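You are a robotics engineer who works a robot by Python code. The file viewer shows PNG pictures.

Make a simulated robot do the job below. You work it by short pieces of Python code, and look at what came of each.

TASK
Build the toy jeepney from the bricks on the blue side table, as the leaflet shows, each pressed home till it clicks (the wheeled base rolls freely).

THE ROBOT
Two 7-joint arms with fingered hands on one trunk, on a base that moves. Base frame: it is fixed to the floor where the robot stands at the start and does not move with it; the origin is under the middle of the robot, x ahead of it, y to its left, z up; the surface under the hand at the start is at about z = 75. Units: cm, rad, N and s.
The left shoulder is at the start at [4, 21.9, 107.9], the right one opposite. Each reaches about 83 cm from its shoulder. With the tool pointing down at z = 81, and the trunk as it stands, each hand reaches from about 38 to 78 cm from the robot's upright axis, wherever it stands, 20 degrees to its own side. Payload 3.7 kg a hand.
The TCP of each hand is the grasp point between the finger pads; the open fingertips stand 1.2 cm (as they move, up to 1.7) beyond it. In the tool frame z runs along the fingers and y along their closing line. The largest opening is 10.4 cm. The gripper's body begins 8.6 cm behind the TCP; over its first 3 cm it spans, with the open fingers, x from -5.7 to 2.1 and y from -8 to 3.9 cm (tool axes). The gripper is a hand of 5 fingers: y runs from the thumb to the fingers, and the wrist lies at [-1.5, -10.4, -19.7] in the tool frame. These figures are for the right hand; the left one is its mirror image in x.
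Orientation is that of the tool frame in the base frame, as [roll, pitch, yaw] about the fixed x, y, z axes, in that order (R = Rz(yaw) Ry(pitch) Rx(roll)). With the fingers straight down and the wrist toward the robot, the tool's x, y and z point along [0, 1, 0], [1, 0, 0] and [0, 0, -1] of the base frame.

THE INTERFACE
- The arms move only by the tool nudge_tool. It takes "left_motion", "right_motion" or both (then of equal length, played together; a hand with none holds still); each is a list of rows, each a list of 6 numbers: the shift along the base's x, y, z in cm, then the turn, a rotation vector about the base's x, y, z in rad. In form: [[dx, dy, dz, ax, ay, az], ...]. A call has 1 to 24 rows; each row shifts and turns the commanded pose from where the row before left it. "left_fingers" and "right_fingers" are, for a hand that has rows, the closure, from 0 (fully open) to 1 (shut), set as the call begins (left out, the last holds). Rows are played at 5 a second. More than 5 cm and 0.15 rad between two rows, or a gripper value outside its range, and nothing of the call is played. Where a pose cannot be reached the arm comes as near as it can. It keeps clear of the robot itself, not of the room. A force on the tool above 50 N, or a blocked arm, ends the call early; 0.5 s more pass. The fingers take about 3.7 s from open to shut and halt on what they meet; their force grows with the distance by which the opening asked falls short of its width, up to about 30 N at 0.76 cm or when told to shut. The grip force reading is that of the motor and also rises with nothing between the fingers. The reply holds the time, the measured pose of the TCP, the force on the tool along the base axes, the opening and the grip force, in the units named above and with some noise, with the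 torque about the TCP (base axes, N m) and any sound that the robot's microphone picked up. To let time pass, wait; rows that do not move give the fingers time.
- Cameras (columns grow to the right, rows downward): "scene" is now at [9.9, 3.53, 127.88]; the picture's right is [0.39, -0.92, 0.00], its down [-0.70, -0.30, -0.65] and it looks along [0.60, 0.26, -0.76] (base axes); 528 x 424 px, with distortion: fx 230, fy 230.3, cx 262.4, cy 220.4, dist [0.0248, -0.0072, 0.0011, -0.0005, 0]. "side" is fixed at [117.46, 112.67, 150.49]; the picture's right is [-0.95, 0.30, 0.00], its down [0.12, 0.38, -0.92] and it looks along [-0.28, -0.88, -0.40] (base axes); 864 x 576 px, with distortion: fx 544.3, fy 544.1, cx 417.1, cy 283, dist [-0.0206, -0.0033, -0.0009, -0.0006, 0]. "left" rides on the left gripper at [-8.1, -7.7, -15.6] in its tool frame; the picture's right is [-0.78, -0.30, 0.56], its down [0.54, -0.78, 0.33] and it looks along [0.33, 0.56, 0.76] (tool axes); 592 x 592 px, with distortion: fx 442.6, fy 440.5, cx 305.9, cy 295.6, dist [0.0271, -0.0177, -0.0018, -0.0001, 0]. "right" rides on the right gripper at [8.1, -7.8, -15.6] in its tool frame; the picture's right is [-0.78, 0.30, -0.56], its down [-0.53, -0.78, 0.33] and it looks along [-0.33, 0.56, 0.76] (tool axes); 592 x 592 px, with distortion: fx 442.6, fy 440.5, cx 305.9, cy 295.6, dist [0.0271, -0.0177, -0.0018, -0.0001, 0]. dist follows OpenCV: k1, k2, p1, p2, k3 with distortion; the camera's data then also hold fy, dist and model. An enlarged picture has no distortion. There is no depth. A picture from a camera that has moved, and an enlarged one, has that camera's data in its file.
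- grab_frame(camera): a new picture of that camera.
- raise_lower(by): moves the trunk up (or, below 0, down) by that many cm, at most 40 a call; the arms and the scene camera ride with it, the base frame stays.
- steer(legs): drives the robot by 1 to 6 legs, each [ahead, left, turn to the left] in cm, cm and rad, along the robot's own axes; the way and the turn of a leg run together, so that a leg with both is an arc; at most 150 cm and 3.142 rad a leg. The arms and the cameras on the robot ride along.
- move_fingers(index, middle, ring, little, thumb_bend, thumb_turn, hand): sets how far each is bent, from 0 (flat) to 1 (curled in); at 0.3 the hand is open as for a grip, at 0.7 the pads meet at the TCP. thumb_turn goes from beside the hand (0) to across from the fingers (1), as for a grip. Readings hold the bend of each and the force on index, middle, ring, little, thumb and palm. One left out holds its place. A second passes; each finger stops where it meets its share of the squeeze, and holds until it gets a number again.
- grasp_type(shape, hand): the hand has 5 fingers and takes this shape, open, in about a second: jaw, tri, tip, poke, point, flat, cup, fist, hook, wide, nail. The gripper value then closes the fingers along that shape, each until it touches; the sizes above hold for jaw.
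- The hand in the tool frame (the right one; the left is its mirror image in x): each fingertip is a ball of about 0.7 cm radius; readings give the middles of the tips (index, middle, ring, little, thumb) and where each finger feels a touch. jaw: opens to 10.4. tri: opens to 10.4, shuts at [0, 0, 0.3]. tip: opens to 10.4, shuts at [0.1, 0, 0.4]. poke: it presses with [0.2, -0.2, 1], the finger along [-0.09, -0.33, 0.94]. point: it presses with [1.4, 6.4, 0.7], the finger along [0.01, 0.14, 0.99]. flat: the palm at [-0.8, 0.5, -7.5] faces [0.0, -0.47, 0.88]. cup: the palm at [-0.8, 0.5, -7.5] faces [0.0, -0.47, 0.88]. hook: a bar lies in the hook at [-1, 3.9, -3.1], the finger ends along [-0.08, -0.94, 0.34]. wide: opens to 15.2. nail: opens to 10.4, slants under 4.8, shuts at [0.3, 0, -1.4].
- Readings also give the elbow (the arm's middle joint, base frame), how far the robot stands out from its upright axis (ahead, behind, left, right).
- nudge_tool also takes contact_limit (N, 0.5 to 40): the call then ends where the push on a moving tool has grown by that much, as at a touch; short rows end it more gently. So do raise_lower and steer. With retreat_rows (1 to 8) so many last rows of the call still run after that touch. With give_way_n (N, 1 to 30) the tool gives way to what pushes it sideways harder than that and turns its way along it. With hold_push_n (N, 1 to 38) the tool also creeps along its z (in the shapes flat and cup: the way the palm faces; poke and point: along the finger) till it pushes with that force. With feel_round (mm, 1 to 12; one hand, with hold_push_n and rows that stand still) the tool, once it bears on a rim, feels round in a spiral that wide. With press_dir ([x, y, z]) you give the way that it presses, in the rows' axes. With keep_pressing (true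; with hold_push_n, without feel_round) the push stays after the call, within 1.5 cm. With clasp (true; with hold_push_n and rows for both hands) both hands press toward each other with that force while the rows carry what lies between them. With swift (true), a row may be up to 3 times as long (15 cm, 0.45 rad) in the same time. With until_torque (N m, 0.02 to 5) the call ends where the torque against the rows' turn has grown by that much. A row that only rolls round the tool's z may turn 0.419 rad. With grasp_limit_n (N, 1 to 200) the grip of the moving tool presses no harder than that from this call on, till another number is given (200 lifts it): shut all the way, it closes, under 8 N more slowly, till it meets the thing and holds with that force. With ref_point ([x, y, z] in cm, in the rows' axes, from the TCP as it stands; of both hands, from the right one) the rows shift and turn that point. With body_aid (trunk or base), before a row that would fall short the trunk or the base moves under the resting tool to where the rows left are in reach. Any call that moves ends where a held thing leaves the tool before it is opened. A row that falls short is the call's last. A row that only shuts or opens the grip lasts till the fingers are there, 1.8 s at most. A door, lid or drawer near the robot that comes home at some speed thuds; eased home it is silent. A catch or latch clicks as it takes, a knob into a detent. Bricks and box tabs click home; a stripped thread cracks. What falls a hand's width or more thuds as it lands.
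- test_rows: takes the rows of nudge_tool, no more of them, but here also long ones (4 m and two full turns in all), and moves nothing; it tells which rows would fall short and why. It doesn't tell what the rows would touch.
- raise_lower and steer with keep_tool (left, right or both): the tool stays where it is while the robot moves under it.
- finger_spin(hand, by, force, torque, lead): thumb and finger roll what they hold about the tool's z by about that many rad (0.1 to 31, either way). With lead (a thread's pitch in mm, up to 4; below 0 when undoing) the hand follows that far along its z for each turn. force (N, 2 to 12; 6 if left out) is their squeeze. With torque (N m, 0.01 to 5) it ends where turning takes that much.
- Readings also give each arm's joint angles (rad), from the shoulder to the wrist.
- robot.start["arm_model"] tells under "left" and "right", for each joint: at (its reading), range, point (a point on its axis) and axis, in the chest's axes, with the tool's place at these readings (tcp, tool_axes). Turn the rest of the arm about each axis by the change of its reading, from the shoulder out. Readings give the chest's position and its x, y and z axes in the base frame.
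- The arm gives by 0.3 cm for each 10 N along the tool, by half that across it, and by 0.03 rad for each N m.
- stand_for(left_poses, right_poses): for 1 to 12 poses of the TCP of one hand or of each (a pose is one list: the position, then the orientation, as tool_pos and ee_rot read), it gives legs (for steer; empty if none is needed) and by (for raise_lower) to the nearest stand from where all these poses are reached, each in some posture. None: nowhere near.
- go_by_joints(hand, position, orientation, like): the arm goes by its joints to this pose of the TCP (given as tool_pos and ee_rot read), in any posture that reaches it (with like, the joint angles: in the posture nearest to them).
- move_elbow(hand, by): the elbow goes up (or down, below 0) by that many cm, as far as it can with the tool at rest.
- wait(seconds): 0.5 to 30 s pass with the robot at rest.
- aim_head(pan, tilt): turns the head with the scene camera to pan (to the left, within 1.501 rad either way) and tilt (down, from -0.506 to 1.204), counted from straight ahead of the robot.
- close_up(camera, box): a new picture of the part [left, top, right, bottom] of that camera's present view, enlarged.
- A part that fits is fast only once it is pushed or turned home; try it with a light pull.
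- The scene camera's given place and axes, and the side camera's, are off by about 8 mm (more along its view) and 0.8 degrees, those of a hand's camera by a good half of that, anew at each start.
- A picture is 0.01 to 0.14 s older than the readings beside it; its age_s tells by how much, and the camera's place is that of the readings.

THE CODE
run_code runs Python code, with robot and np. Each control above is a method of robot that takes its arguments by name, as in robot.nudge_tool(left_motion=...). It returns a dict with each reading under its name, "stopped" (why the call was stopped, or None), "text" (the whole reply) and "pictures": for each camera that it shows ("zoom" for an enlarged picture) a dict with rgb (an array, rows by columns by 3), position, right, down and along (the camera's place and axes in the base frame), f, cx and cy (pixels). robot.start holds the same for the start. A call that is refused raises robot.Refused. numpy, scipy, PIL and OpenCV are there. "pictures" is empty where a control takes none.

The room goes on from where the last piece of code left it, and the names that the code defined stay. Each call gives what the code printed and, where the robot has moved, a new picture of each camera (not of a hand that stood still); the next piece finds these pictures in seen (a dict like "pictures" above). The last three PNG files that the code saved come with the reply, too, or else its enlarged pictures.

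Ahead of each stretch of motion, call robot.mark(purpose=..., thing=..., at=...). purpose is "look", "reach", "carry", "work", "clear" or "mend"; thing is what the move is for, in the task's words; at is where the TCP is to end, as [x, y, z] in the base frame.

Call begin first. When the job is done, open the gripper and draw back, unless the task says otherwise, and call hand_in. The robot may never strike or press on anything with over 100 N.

Request:
begin()

```text
The code runs in /workdir/runs/start0.
clock: 0.0
left_tool_pos: [38.21, 30.87, 104.75]
left_ee_rot: [-3.14, 0.002, 1.573]
left_contact_force: [0.1, -0.5, 0.4]
left_moment: [-0.01, -0.03, 0.0]
left_finger_gap: 10.38
left_grip_force: 0.1
left_shape: jaw
left_bend: [0.3, 0.3, 0.3, 0.3, 0.3, 0.97]
left_finger forces: [0.1, 0.0, 0.0, 0.0, 0.0, 0.0]
left_fingertips: [[-0.64, 5.81, 0.28], [1.18, 5.92, 0.38], [2.78, 6.01, 0.03], [4.38, 5.69, -1.88], [-0.03, -5.92, 0.2]]
left_joint angles: [-0.052, 1.908, 0.534, 2.217, 1.665, -1.267, 0.829]
left_elbow: [5.96, 51.34, 119.03]
right_tool_pos: [42.59, 1.95, 106.26]
right_ee_rot: [-3.14, 0.002, 1.57]
right_contact_force: [0.0, -0.2, -0.5]
right_moment: [-0.02, 0.03, 0.0]
right_finger_gap: 10.36
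right_grip_force: 0.1
right_shape: jaw
right_bend: [0.3, 0.3, 0.3, 0.3, 0.3, 0.97]
right_finger forces: [0.0, 0.0, 0.1, 0.1, 0.1, 0.0]
right_fingertips: [[0.66, 5.84, 0.29], [-1.05, 5.86, 0.31], [-2.78, 5.85, 0.0], [-4.31, 5.67, -1.9], [0.0, -5.88, 0.2]]
right_joint angles: [2.011, 0.279, -1.428, 1.847, -1.738, 1.705, -1.6]
right_elbow: [31.93, -28.62, 121.34]
trunk travel left (down, up): [-31.7, 15.5]
robot x, y, heading: [-0.02, 0.16, -0.003]
stands out: [50.2, 39.1, 59.3, 34.3]
chest position: [0.19, 0.11, 107.82]
chest axes: [[1.0, 0.0, -0.0009], [0.0, 1.0, -0.0016], [0.0009, 0.0016, 1.0]]
head pan, tilt: [0.403, 0.859]
at 0 s; pictures: scene, right, left, side
```

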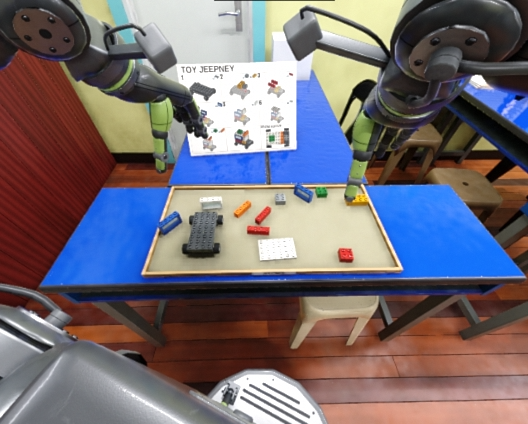

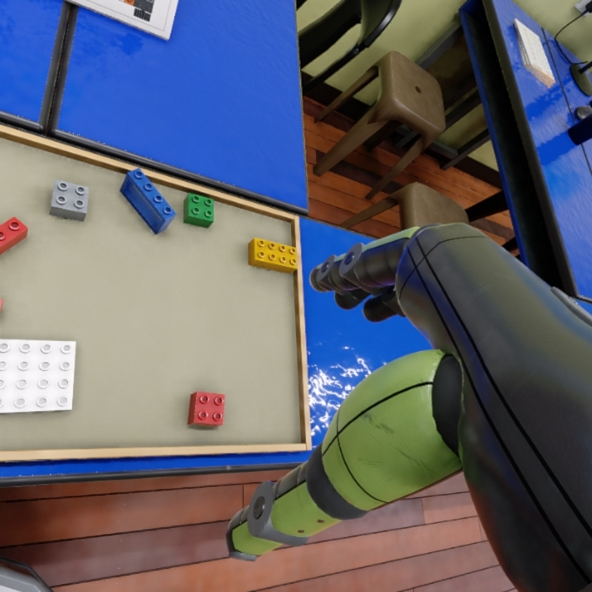

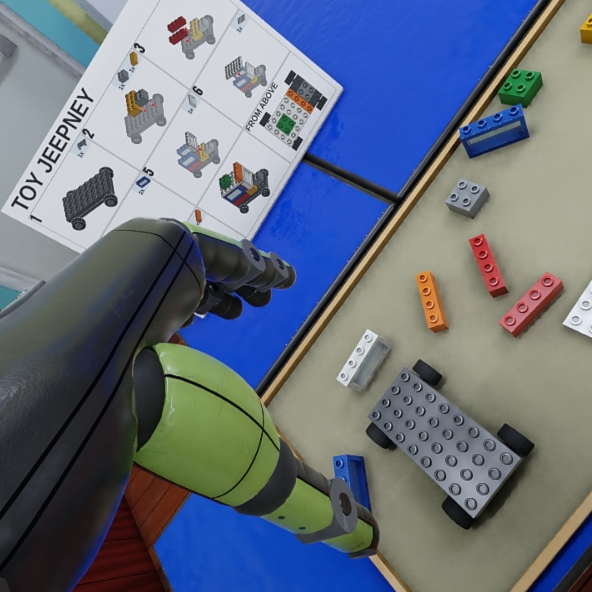

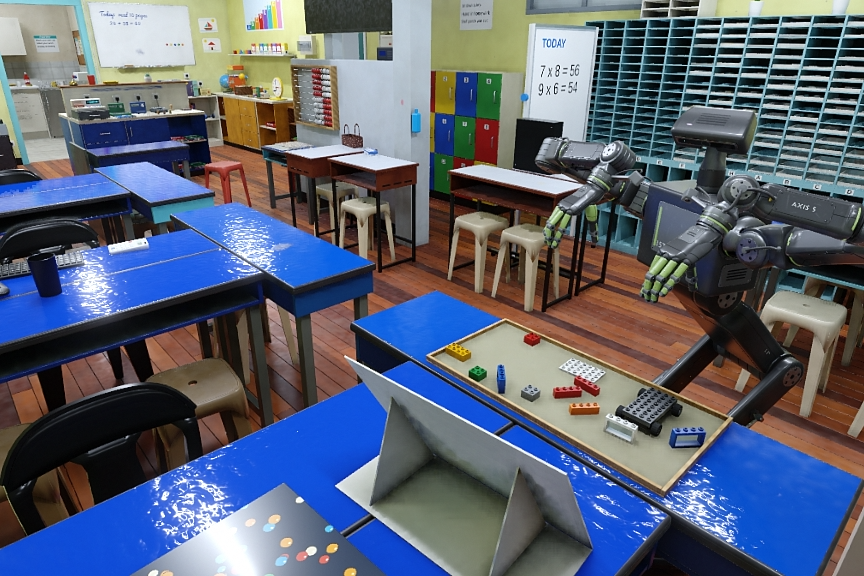

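```python
from PIL import Image
import json
print(robot.start.keys())
for k,v in robot.start['pictures'].items():
    print(k,{a:b for a,b in v.items() if a!='rgb'})
def save(p,name,scale=1):
    im=Image.fromarray(np.asarray(p['rgb']).astype(np.uint8))
    if scale!=1: im=im.resize((int(im.width*scale),int(im.height*scale)),Image.LANCZOS)
    im.save(name)
r=robot.close_up(camera='scene',box=[170,55,305,165]); print(r['text']); save(r['pictures']['zoom'],'a.png')
r=robot.close_up(camera='left',box=[100,0,260,160]); save(r['pictures']['zoom'],'b.png')
r=robot.close_up(camera='left',box=[190,60,350,220]); save(r['pictures']['zoom'],'c.png')
print({a:b for a,b in r['pictures']['zoom'].items() if a!='rgb'})
```

```text
dict_keys(['stopped', 'text', 'clock', 'left_tool_pos', 'left_ee_rot', 'left_contact_force', 'left_moment', 'left_finger_gap', 'left_grip_force', 'left_shape', 'left_bend', 'left_finger forces', 'left_fingertips', 'left_joint angles', 'left_elbow', 'right_tool_pos', 'right_ee_rot', 'right_contact_force', 'right_moment', 'right_finger_gap', 'right_grip_force', 'right_shape', 'right_bend', 'right_finger forces', 'right_fingertips', 'right_joint angles', 'right_elbow', 'trunk travel left (down, up)', 'robot x, y, heading', 'stands out', 'chest position', 'chest axes', 'head pan, tilt', 'pictures', 'arm_model'])
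scene {'position': array([  9.9 ,   3.53, 127.88]), 'right': array([ 0.392 , -0.92  ,  0.0011]), 'down': array([-0.6968, -0.2977, -0.6526]), 'along': array([ 0.6007,  0.2551, -0.7577]), 'f': 230.0, 'cx': 262.4, 'cy': 220.4, 'fy': 230.3, 'dist': array([ 0.0248, -0.0072,  0.0011, -0.0005,  0.    ]), 'model': 'radial', 'age_s': 0.025}
right {'position': array([ 34.92,   9.99, 121.7 ]), 'right': array([ 0.297 , -0.7753,  0.5574]), 'down': array([-0.7764, -0.5358, -0.3318]), 'along': array([ 0.5559, -0.3342, -0.761 ]), 'f': 442.6, 'cx': 305.9, 'cy': 295.6, 'fy': 440.5, 'dist': array([ 0.0271, -0.0177, -0.0018, -0.0001,  0.    ]), 'model': 'radial', 'age_s': 0.036}
left {'position': array([ 30.69,  22.74, 120.47]), 'right': array([-0.2952, -0.7781, -0.5544]), 'down': array([-0.7773,  0.533 , -0.3342]), 'along': array([ 0.5555,  0.3322, -0.7622]), 'f': 442.6, 'cx': 305.9, 'cy': 295.6, 'fy': 440.5, 'dist': array([ 0.0271, -0.0177, -0.0018, -0.0001,  0.    ]), 'model': 'radial', 'age_s': 0.033}
side {'position': array([117.46, 112.67, 150.49]), 'right': array([-0.954 ,  0.2999,  0.    ]), 'down': array([ 0.1187,  0.3776, -0.9183]), 'along': array([-0.2754, -0.876 , -0.3959]), 'f': 544.3, 'cx': 417.1, 'cy': 283.0, 'fy': 544.1, 'dist': array([-0.0206, -0.0033, -0.0009, -0.0006,  0.    ]), 'model': 'radial', 'age_s': 0.032}
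3.91 times; it has an f, cx and cy of its own
{'position': array([ 30.69,  22.74, 120.47]), 'right': array([-0.2952, -0.7781, -0.5544]), 'down': array([-0.7773,  0.533 , -0.3342]), 'along': array([ 0.5555,  0.3322, -0.7622]), 'f': 1641.7, 'cx': 428.5, 'cy': 871.1, 'age_s': 0.033}
at 0 s; pictures: a.png, b.png, c.png
```

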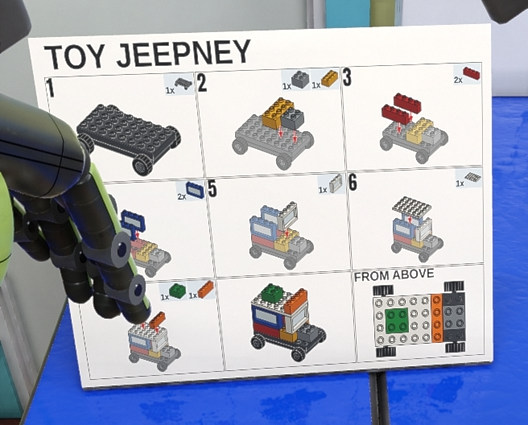

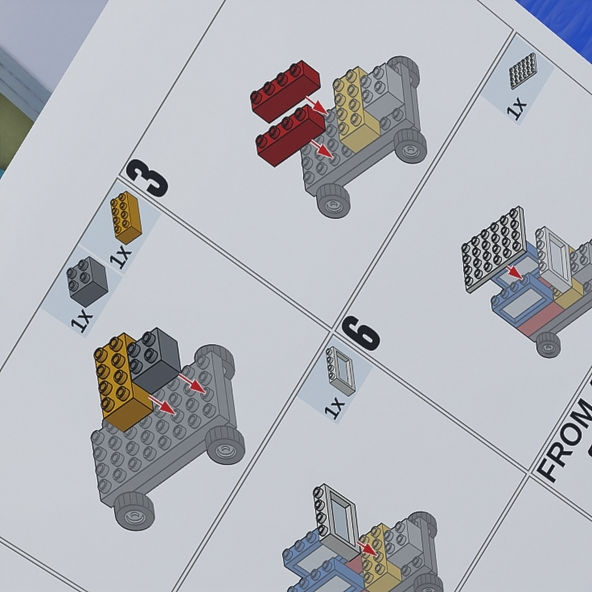

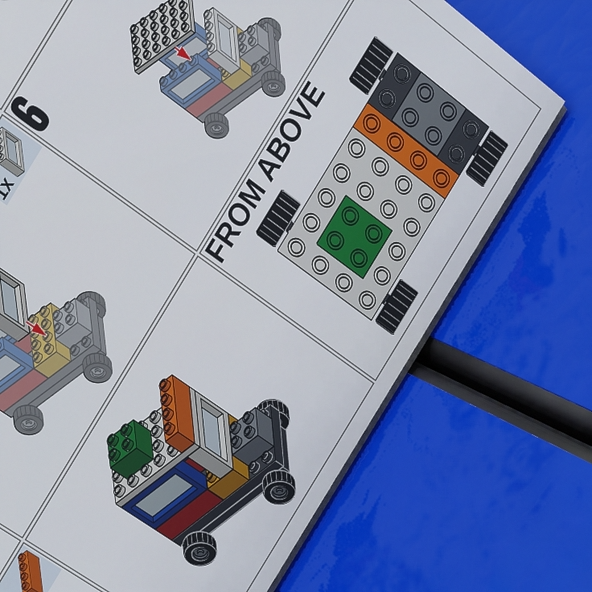

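```python
def zoomrot(box,name,ang=-56,cam='left'):
    r=robot.close_up(camera=cam,box=box)
    im=Image.fromarray(r['pictures']['zoom']['rgb'].astype(np.uint8)).resize((900,900),Image.LANCZOS).rotate(ang,Image.BICUBIC,fillcolor=(255,255,255))
    im.save(name)
zoomrot([110,80,180,150],'a.png')
zoomrot([155,0,225,70],'b.png')
zoomrot([210,150,280,220],'c.png')
```

```text
at 0 s; pictures: a.png, b.png, c.png
```

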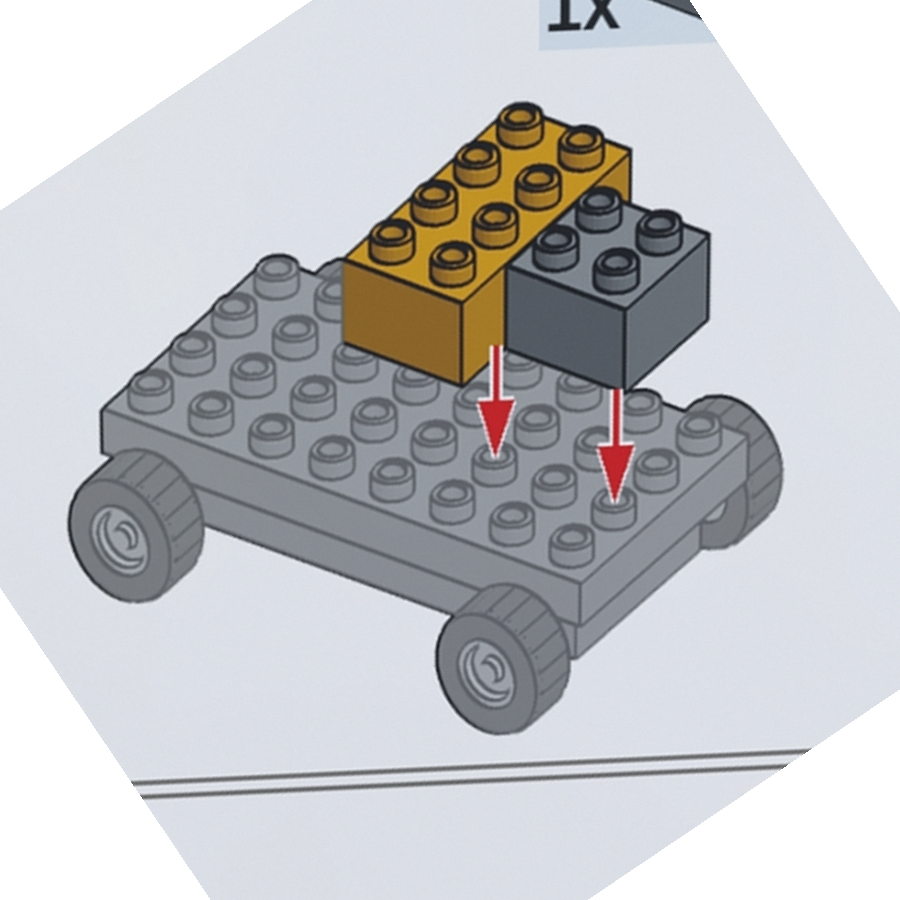

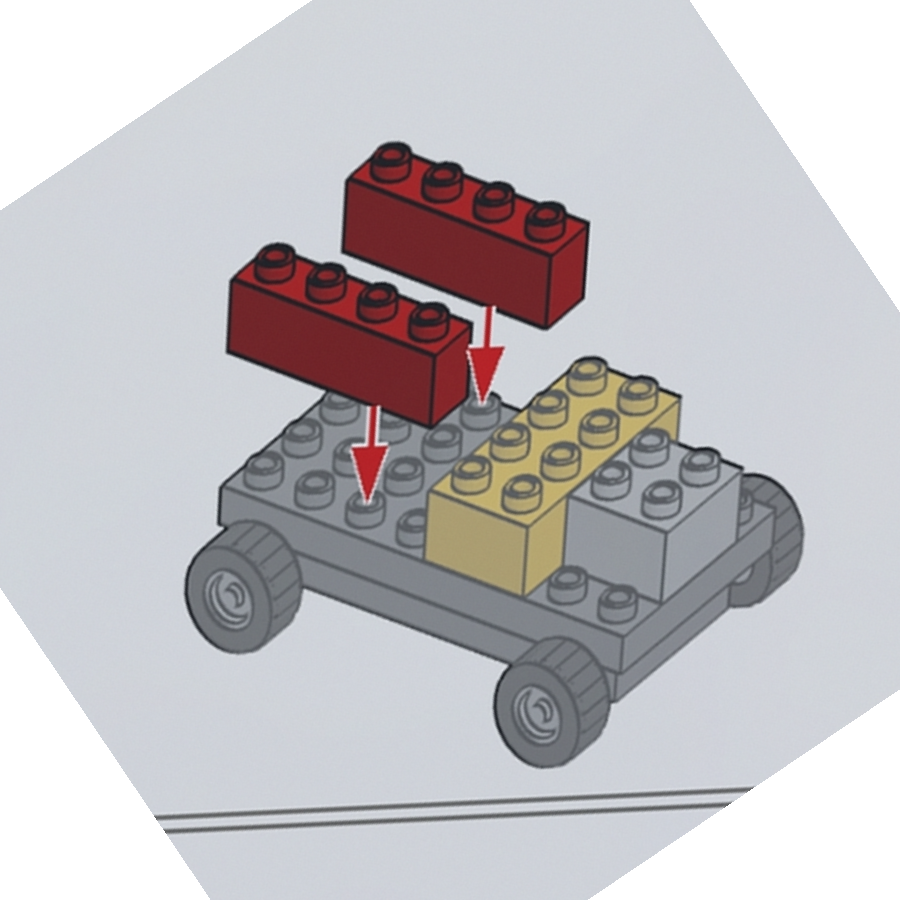

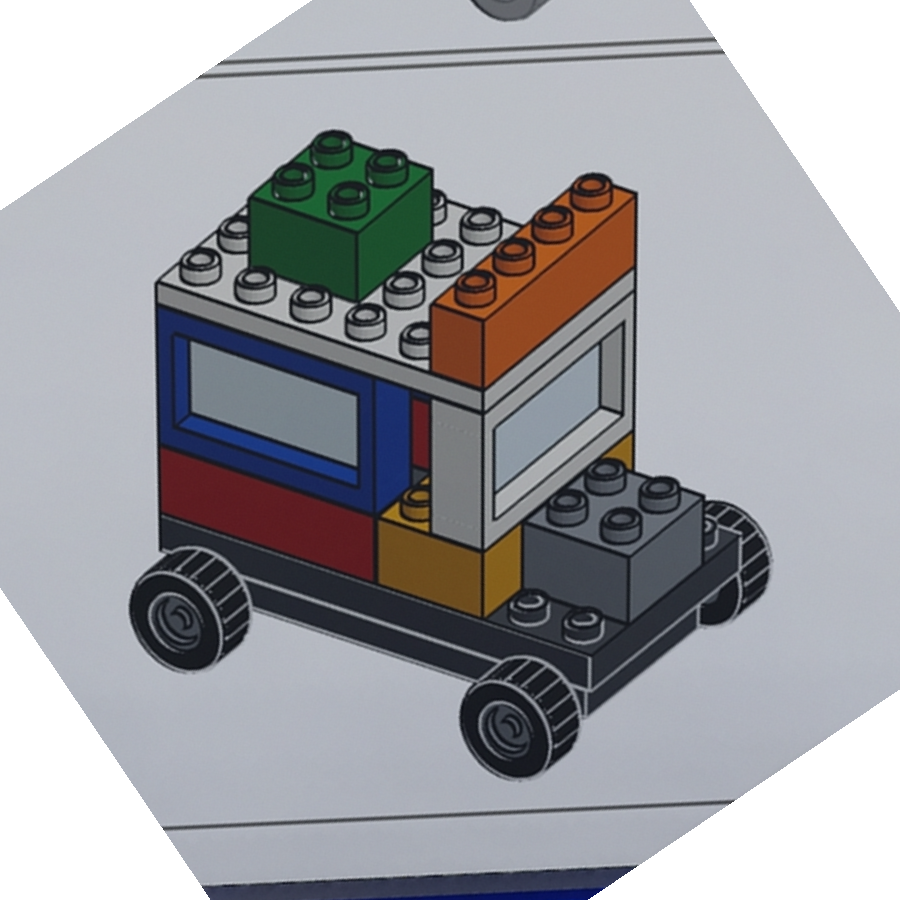

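```python
zoomrot([163,120,233,190],'d.png')
zoomrot([210,40,280,110],'e.png')
r=robot.close_up(camera='scene',box=[185,95,255,160]); save(r['pictures']['zoom'],'f.png',1.7)
```

```text
at 0 s; pictures: d.png, e.png, f.png
```

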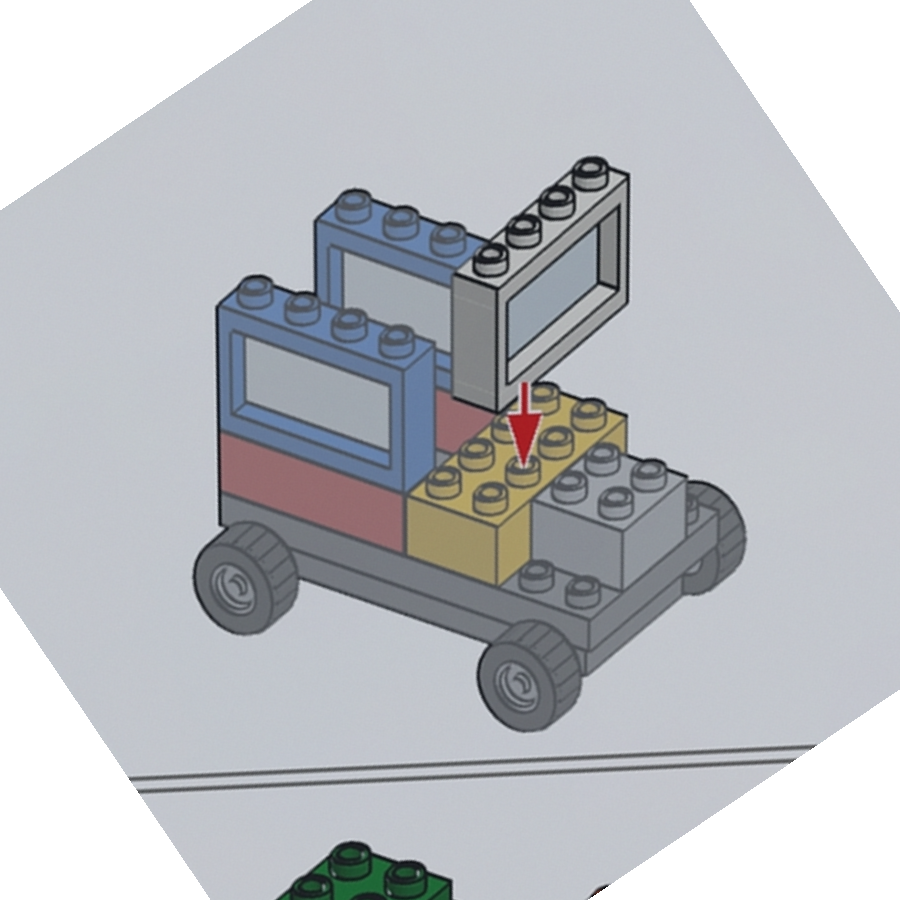

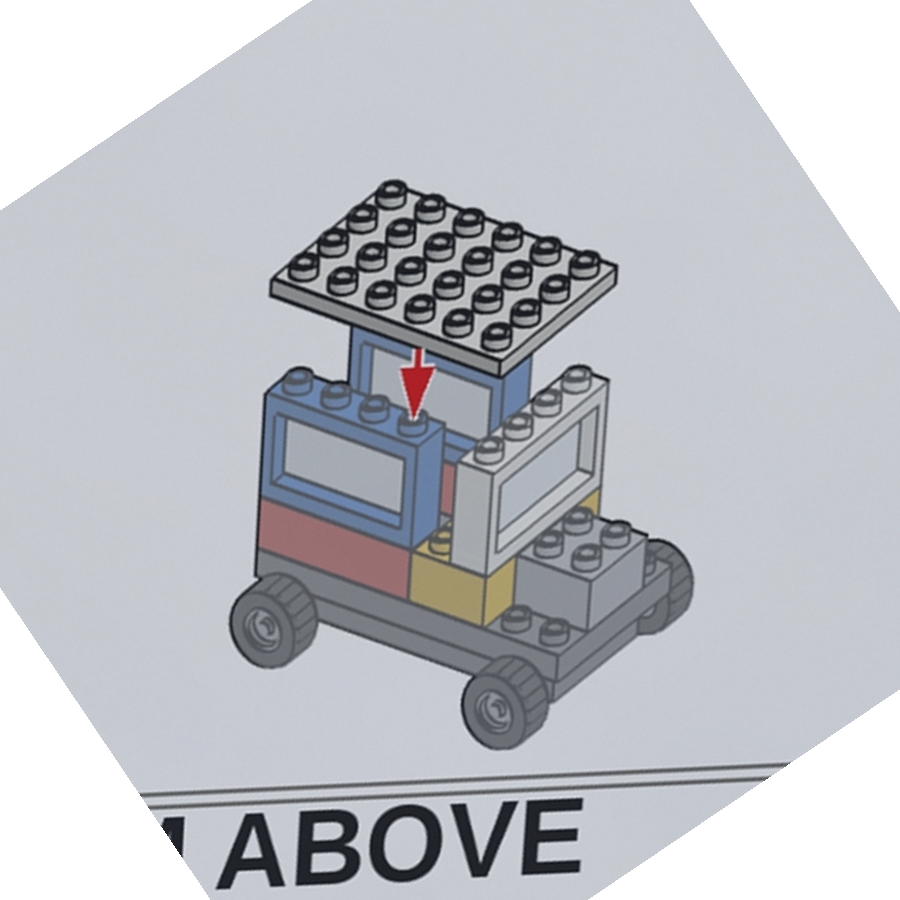

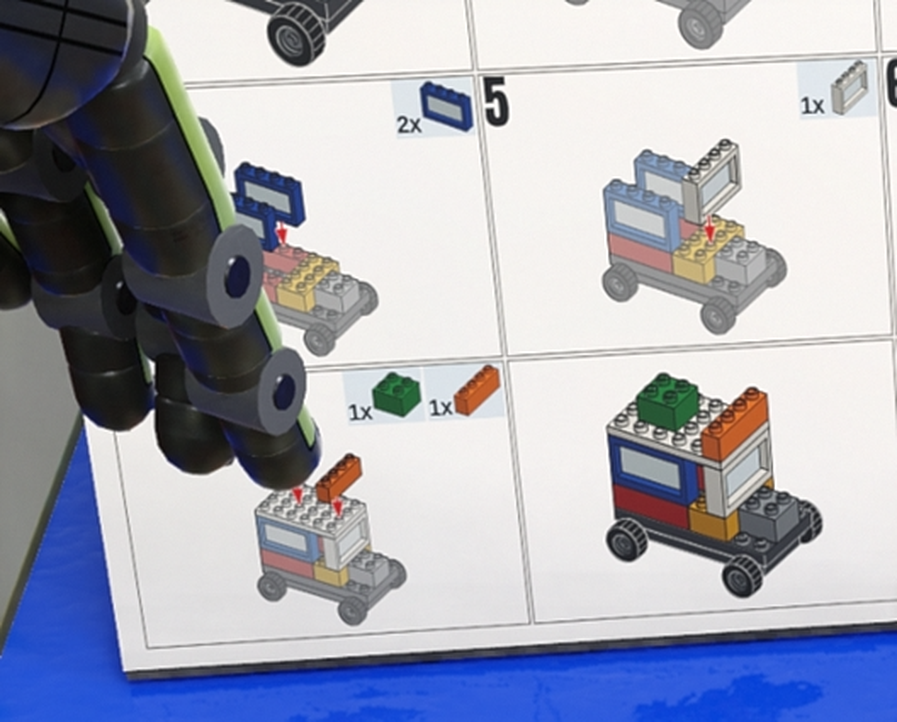

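```python
Z={}
def zoom(cam,box,key,name=None,scale=1.5):
    r=robot.close_up(camera=cam,box=box); p=r['pictures']['zoom']; Z[key]=p
    if name: save(p,name,scale)
    return p
zoom('left',[350,345,550,545],'L_base','a.png')
zoom('left',[400,165,592,357],'L_reds','b.png')
zoom('scene',[140,165,280,280],'S_left','c.png',2)
```

```text
at 0 s; pictures: a.png, b.png, c.png
```

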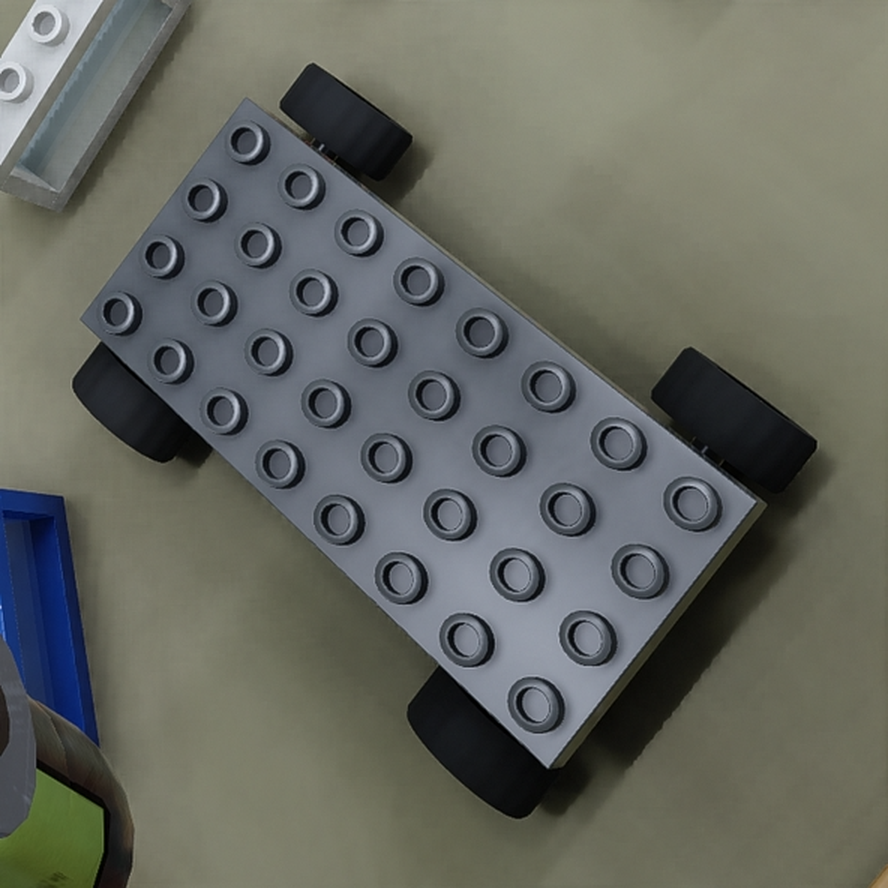

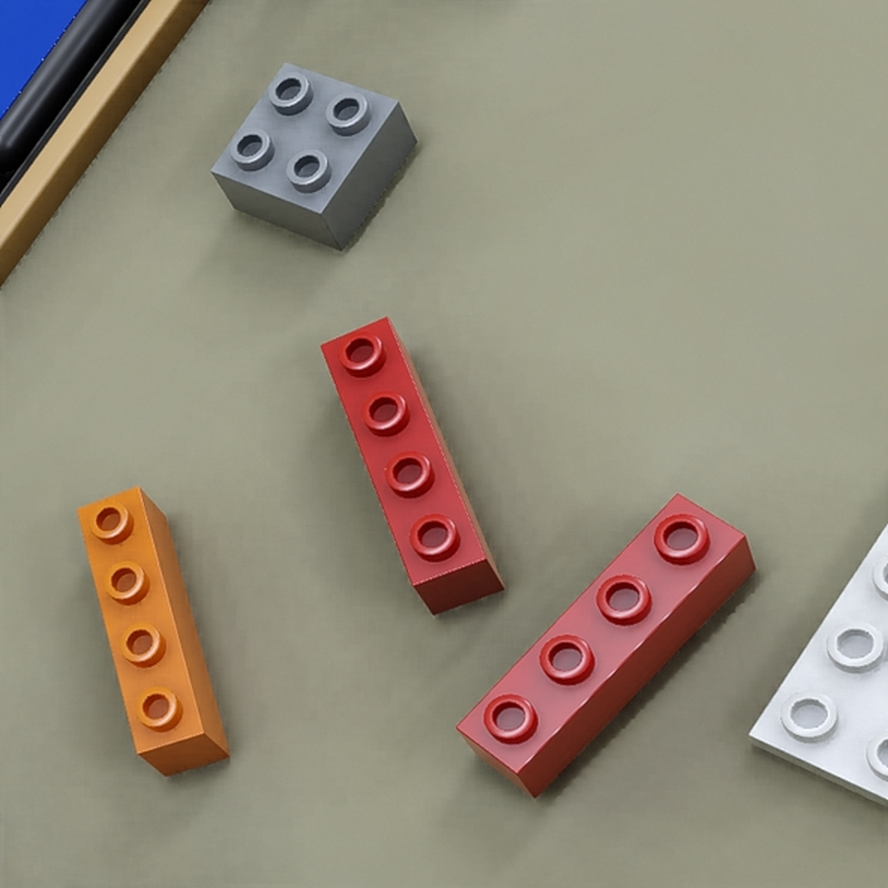

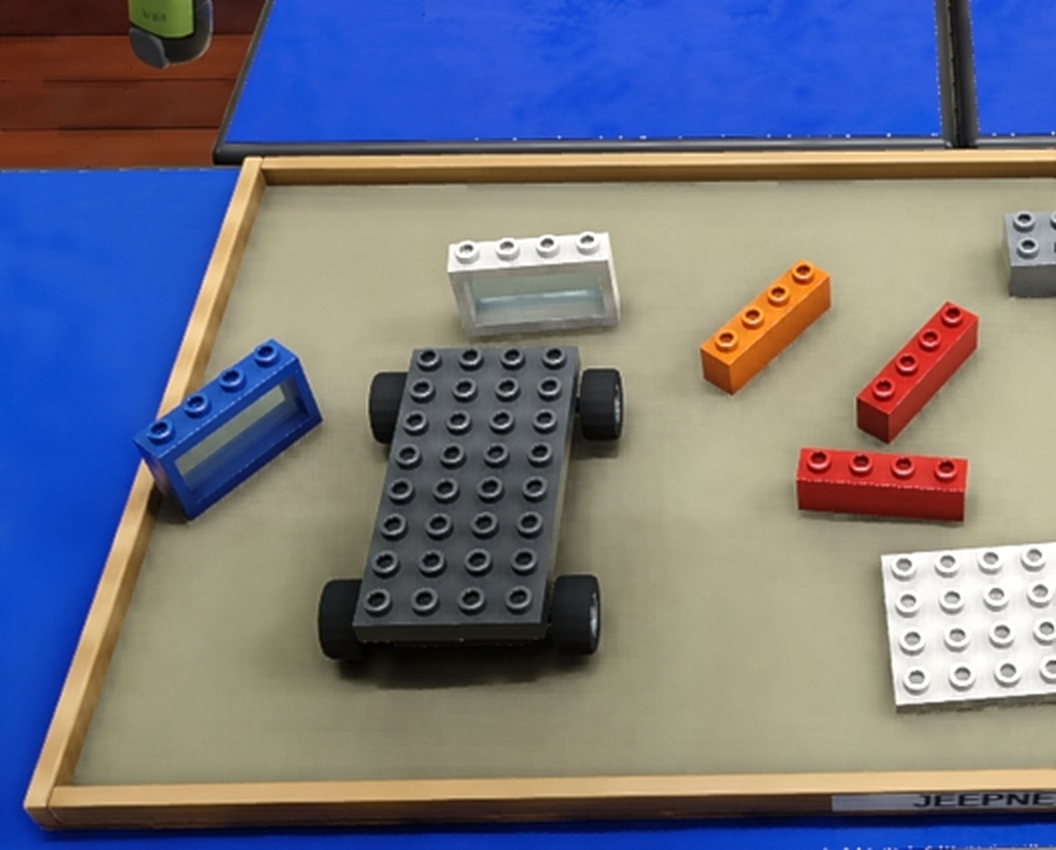

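```python
zoom('right',[35,100,315,380],'R_far','d.png')
zoom('side',[570,350,730,470],'D_left','e.png',1.2)
zoom('scene',[240,165,380,280],'S_right','f.png',2)
print(json.dumps(robot.start['arm_model'],default=lambda x: np.asarray(x).tolist()))
```

```text
{"left": {"at": [-0.05166, 1.90677, 0.53477, 2.21744, 1.66522, -1.26763, 0.82938], "range": [[-1.15192, 2.96706], [-0.40143, 2.56563], [-2.56563, 2.56563], [0.03491, 2.51327], [-2.86234, 2.86234], [-2.00713, 2.00713], [-3.00197, 3.00197]], "point": [[3.9, 14.89, 0.09], [3.9, 21.74, 0.1], [4.06, 30.72, 3.25], [6.2, 51.33, 11.46], [13.8, 46.05, 13.92], [27.65, 32.05, 16.89], [30.96, 32.06, 12.5]], "axis": [[0.0, -1.0, -0.0016], [0.9987, 0.0001, -0.0507], [-0.0167, -0.9435, -0.3308], [0.4677, 0.2851, -0.8366], [-0.6952, 0.7031, -0.1491], [-0.5875, -0.6754, -0.4458], [-0.6029, -0.0022, 0.7978]], "slides": [false, false, false, false, false, false, false], "tcp": [38.12, 30.59, -2.83], "tool_axes": [[-0.0013, 1.0, 0.0017], [1.0, 0.0013, 0.0013], [0.0013, 0.0017, -1.0]]}, "right": {"at": [2.01097, 0.27943, -1.42768, 1.84621, -1.73905, 1.70484, -1.59977], "range": [[-1.15192, 2.96706], [-0.40143, 2.56563], [-2.56563, 2.56563], [0.03491, 2.51327], [-2.86234, 2.86234], [-2.00713, 2.00713], [-3.00197, 3.00197]], "point": [[3.9, -15.24, 0.04], [3.9, -22.09, 0.03], [12.17, -24.72, 3.93], [31.84, -28.96, 13.53], [33.08, -19.69, 15.63], [31.93, 0.03, 18.15], [35.25, 0.04, 13.76]], "axis": [[0.0, -1.0, -0.0016], [0.427, 0.0015, -0.9043], [0.8692, -0.2765, 0.41], [-0.4582, -0.1385, 0.878], [-0.0575, 0.9903, 0.1263], [-0.7977, 0.0305, -0.6022], [0.6026, 0.0018, -0.7981]], "slides": [false, false, false, false, false, false, false], "tcp": [42.4, 1.57, -1.57], "tool_axes": [[0.0001, 1.0, 0.0023], [1.0, -0.0001, 0.0009], [0.0009, 0.0023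, -1.0]]}}
at 0 s; pictures: d.png, e.png, f.png
```

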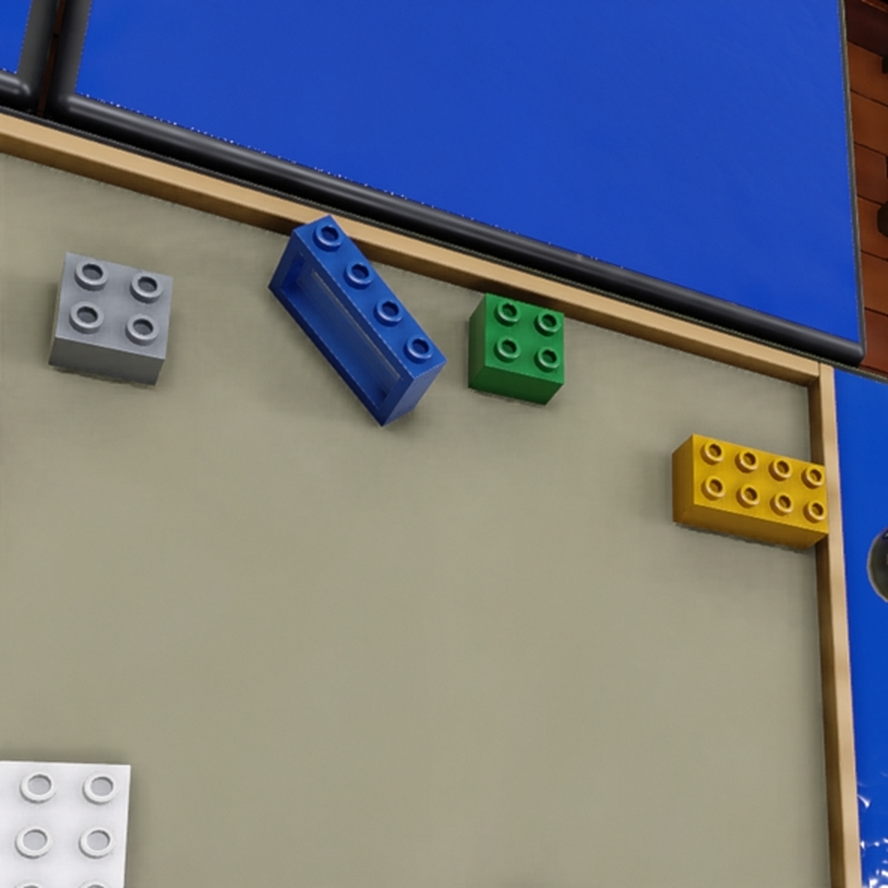

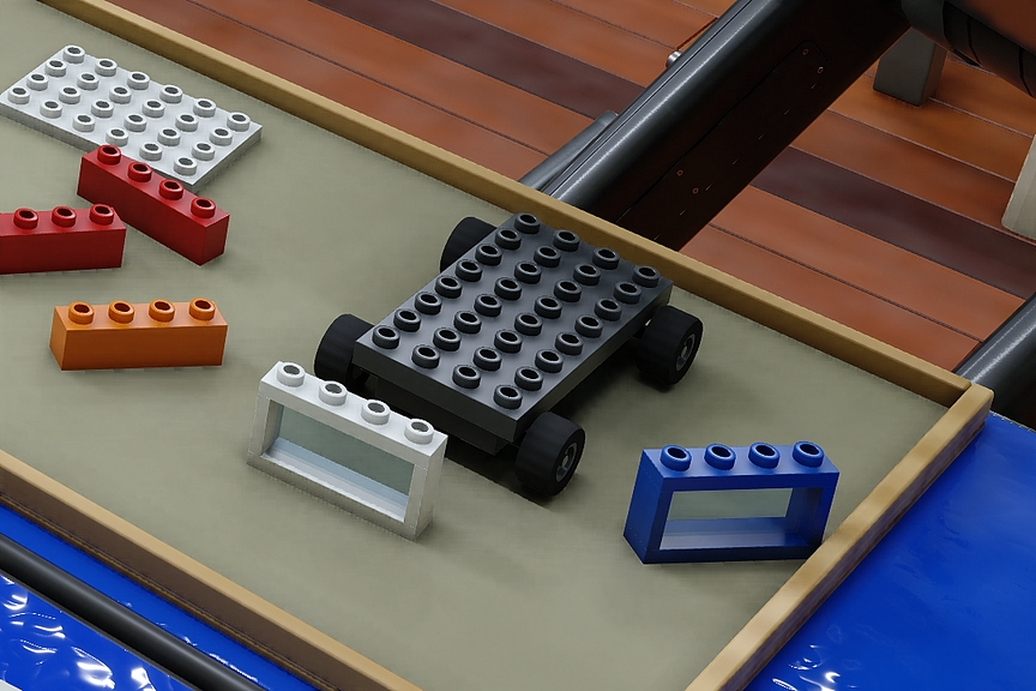

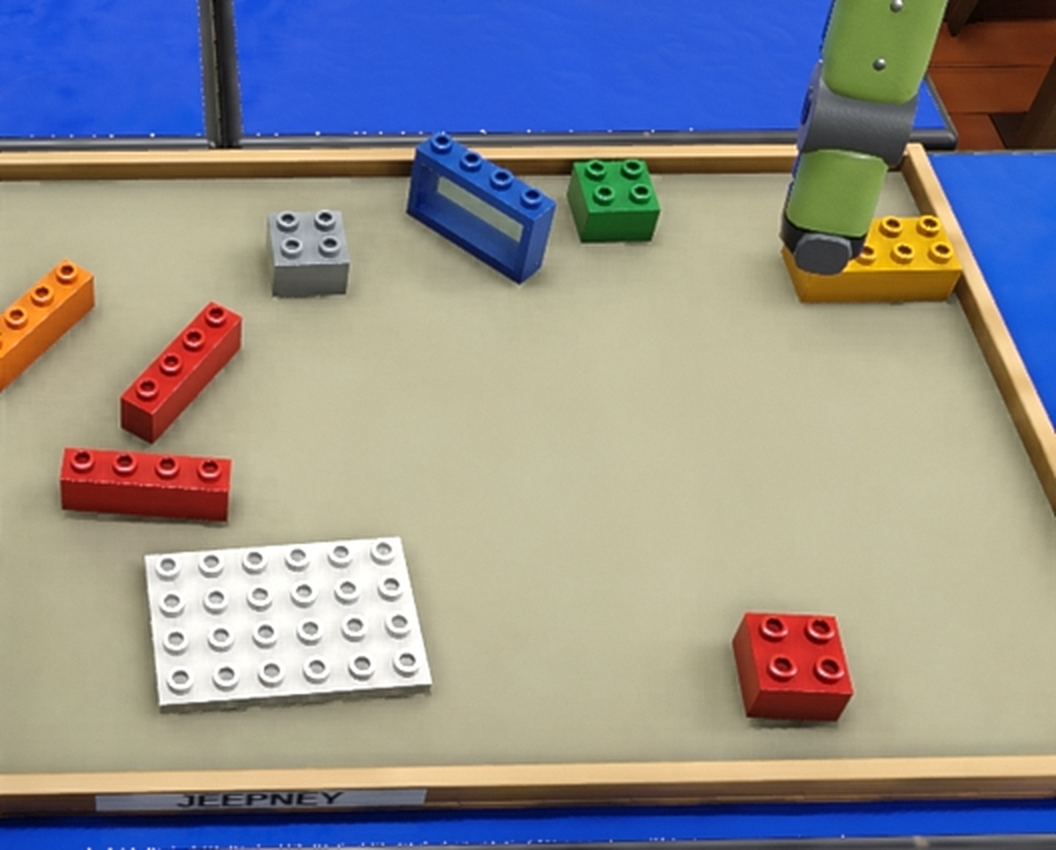

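```python
import cv2
from scipy.spatial.transform import Rotation as Rot
from scipy.optimize import least_squares, minimize
from scipy import ndimage as ndi
np.set_printoptions(precision=3,suppress=True,linewidth=160)
def camR(p):
    M=np.array([p['right'],p['down'],p['along']],float).T
    u,s,vt=np.linalg.svd(M); return u@vt
def ray(p,uv,s=1):
    u=(uv[0]+.5)/s-.5; v=(uv[1]+.5)/s-.5
    d=camR(p)@np.array([(u-p['cx'])/p['f'],(v-p['cy'])/p.get('fy',p['f']),1]); return np.array(p['position'],float),d/np.linalg.norm(d)
def tri(rs):
    A=np.zeros((3,3));b=np.zeros(3)
    for o,d in rs:
        M=np.eye(3)-np.outer(d,d);A+=M;b+=M@o
    x=np.linalg.solve(A,b); return x,[round(float(np.linalg.norm(np.cross(x-o,d))),2) for o,d in rs]
for a,b,c in [((245,142),(554,354),(385,332)),((119,313),(429,356),(508,391)),((692,503),(519,596),(526,218)),((535,705),(377,599),(647,272))]:
    print(tri([ray(Z['L_base'],a,1.5),ray(Z['S_left'],b,2),ray(Z['D_left'],c,1.2)]))
for k in Z: print(k,{a:b for a,b in Z[k].items() if a not in('rgb',)},Z[k]['rgb'].shape)
zoom('side',[435,315,615,435],'D_right','a.png',1.2)
zoom('left',[440,40,580,180],'L_far','b.png')
zoom('right',[0,210,240,450],'R_near','c.png')
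zoom('left',[320,255,460,395],'L_ws')
```

```text
(array([45.489, 33.939, 79.418]), [0.23, 0.2, 0.35])
(array([43.48 , 38.294, 79.398]), [0.25, 0.17, 0.39])
(array([35.331, 29.253, 79.371]), [0.31, 0.22, 0.41])
(array([33.313, 33.67 , 79.313]), [0.34, 0.19, 0.46])
L_base {'position': array([ 30.69,  22.74, 120.47]), 'right': array([-0.295, -0.778, -0.554]), 'down': array([-0.777,  0.533, -0.334]), 'along': array([ 0.555,  0.332, -0.762]), 'f': 1309.4, 'cx': -127.9, 'cy': -146.7, 'age_s': 0.033} (592, 592, 3)
L_reds {'position': array([ 30.69,  22.74, 120.47]), 'right': array([-0.295, -0.778, -0.554]), 'down': array([-0.777,  0.533, -0.334]), 'along': array([ 0.555,  0.332, -0.762]), 'f': 1363.0, 'cx': -285.6, 'cy': 402.0, 'age_s': 0.033} (592, 592, 3)
S_left {'position': array([  9.9 ,   3.53, 127.88]), 'right': array([ 0.392, -0.92 ,  0.001]), 'down': array([-0.697, -0.298, -0.653]), 'along': array([ 0.601,  0.255, -0.758]), 'f': 852.8, 'cx': 456.6, 'cy': 204.7, 'age_s': 0.025} (425, 528, 3)
R_far {'position': array([ 34.92,   9.99, 121.7 ]), 'right': array([ 0.297, -0.775,  0.557]), 'down': array([-0.776, -0.536, -0.332]), 'along': array([ 0.556, -0.334, -0.761]), 'f': 935.6, 'cx': 570.5, 'cy': 412.6, 'age_s': 0.036} (592, 592, 3)
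D_left {'position': array([117.46, 112.67, 150.49]), 'right': array([-0.954,  0.3  ,  0.   ]), 'down': array([ 0.119,  0.378, -0.918]), 'along': array([-0.275, -0.876, -0.396]), 'f': 2564.7, 'cx': -675.4, 'cy': -317.1, 'age_s': 0.032} (576, 864, 3)
S_right {'position': array([  9.9 ,   3.53, 127.88]), 'right': array([ 0.392, -0.92 ,  0.001]), 'down': array([-0.697, -0.298, -0.653]), 'along': array([ 0.601,  0.255, -0.758]), 'f': 852.8, 'cx': 88.4, 'cy': 204.7, 'age_s': 0.025} (425, 528, 3)
at 0 s; pictures: a.png, b.png, c.png
```

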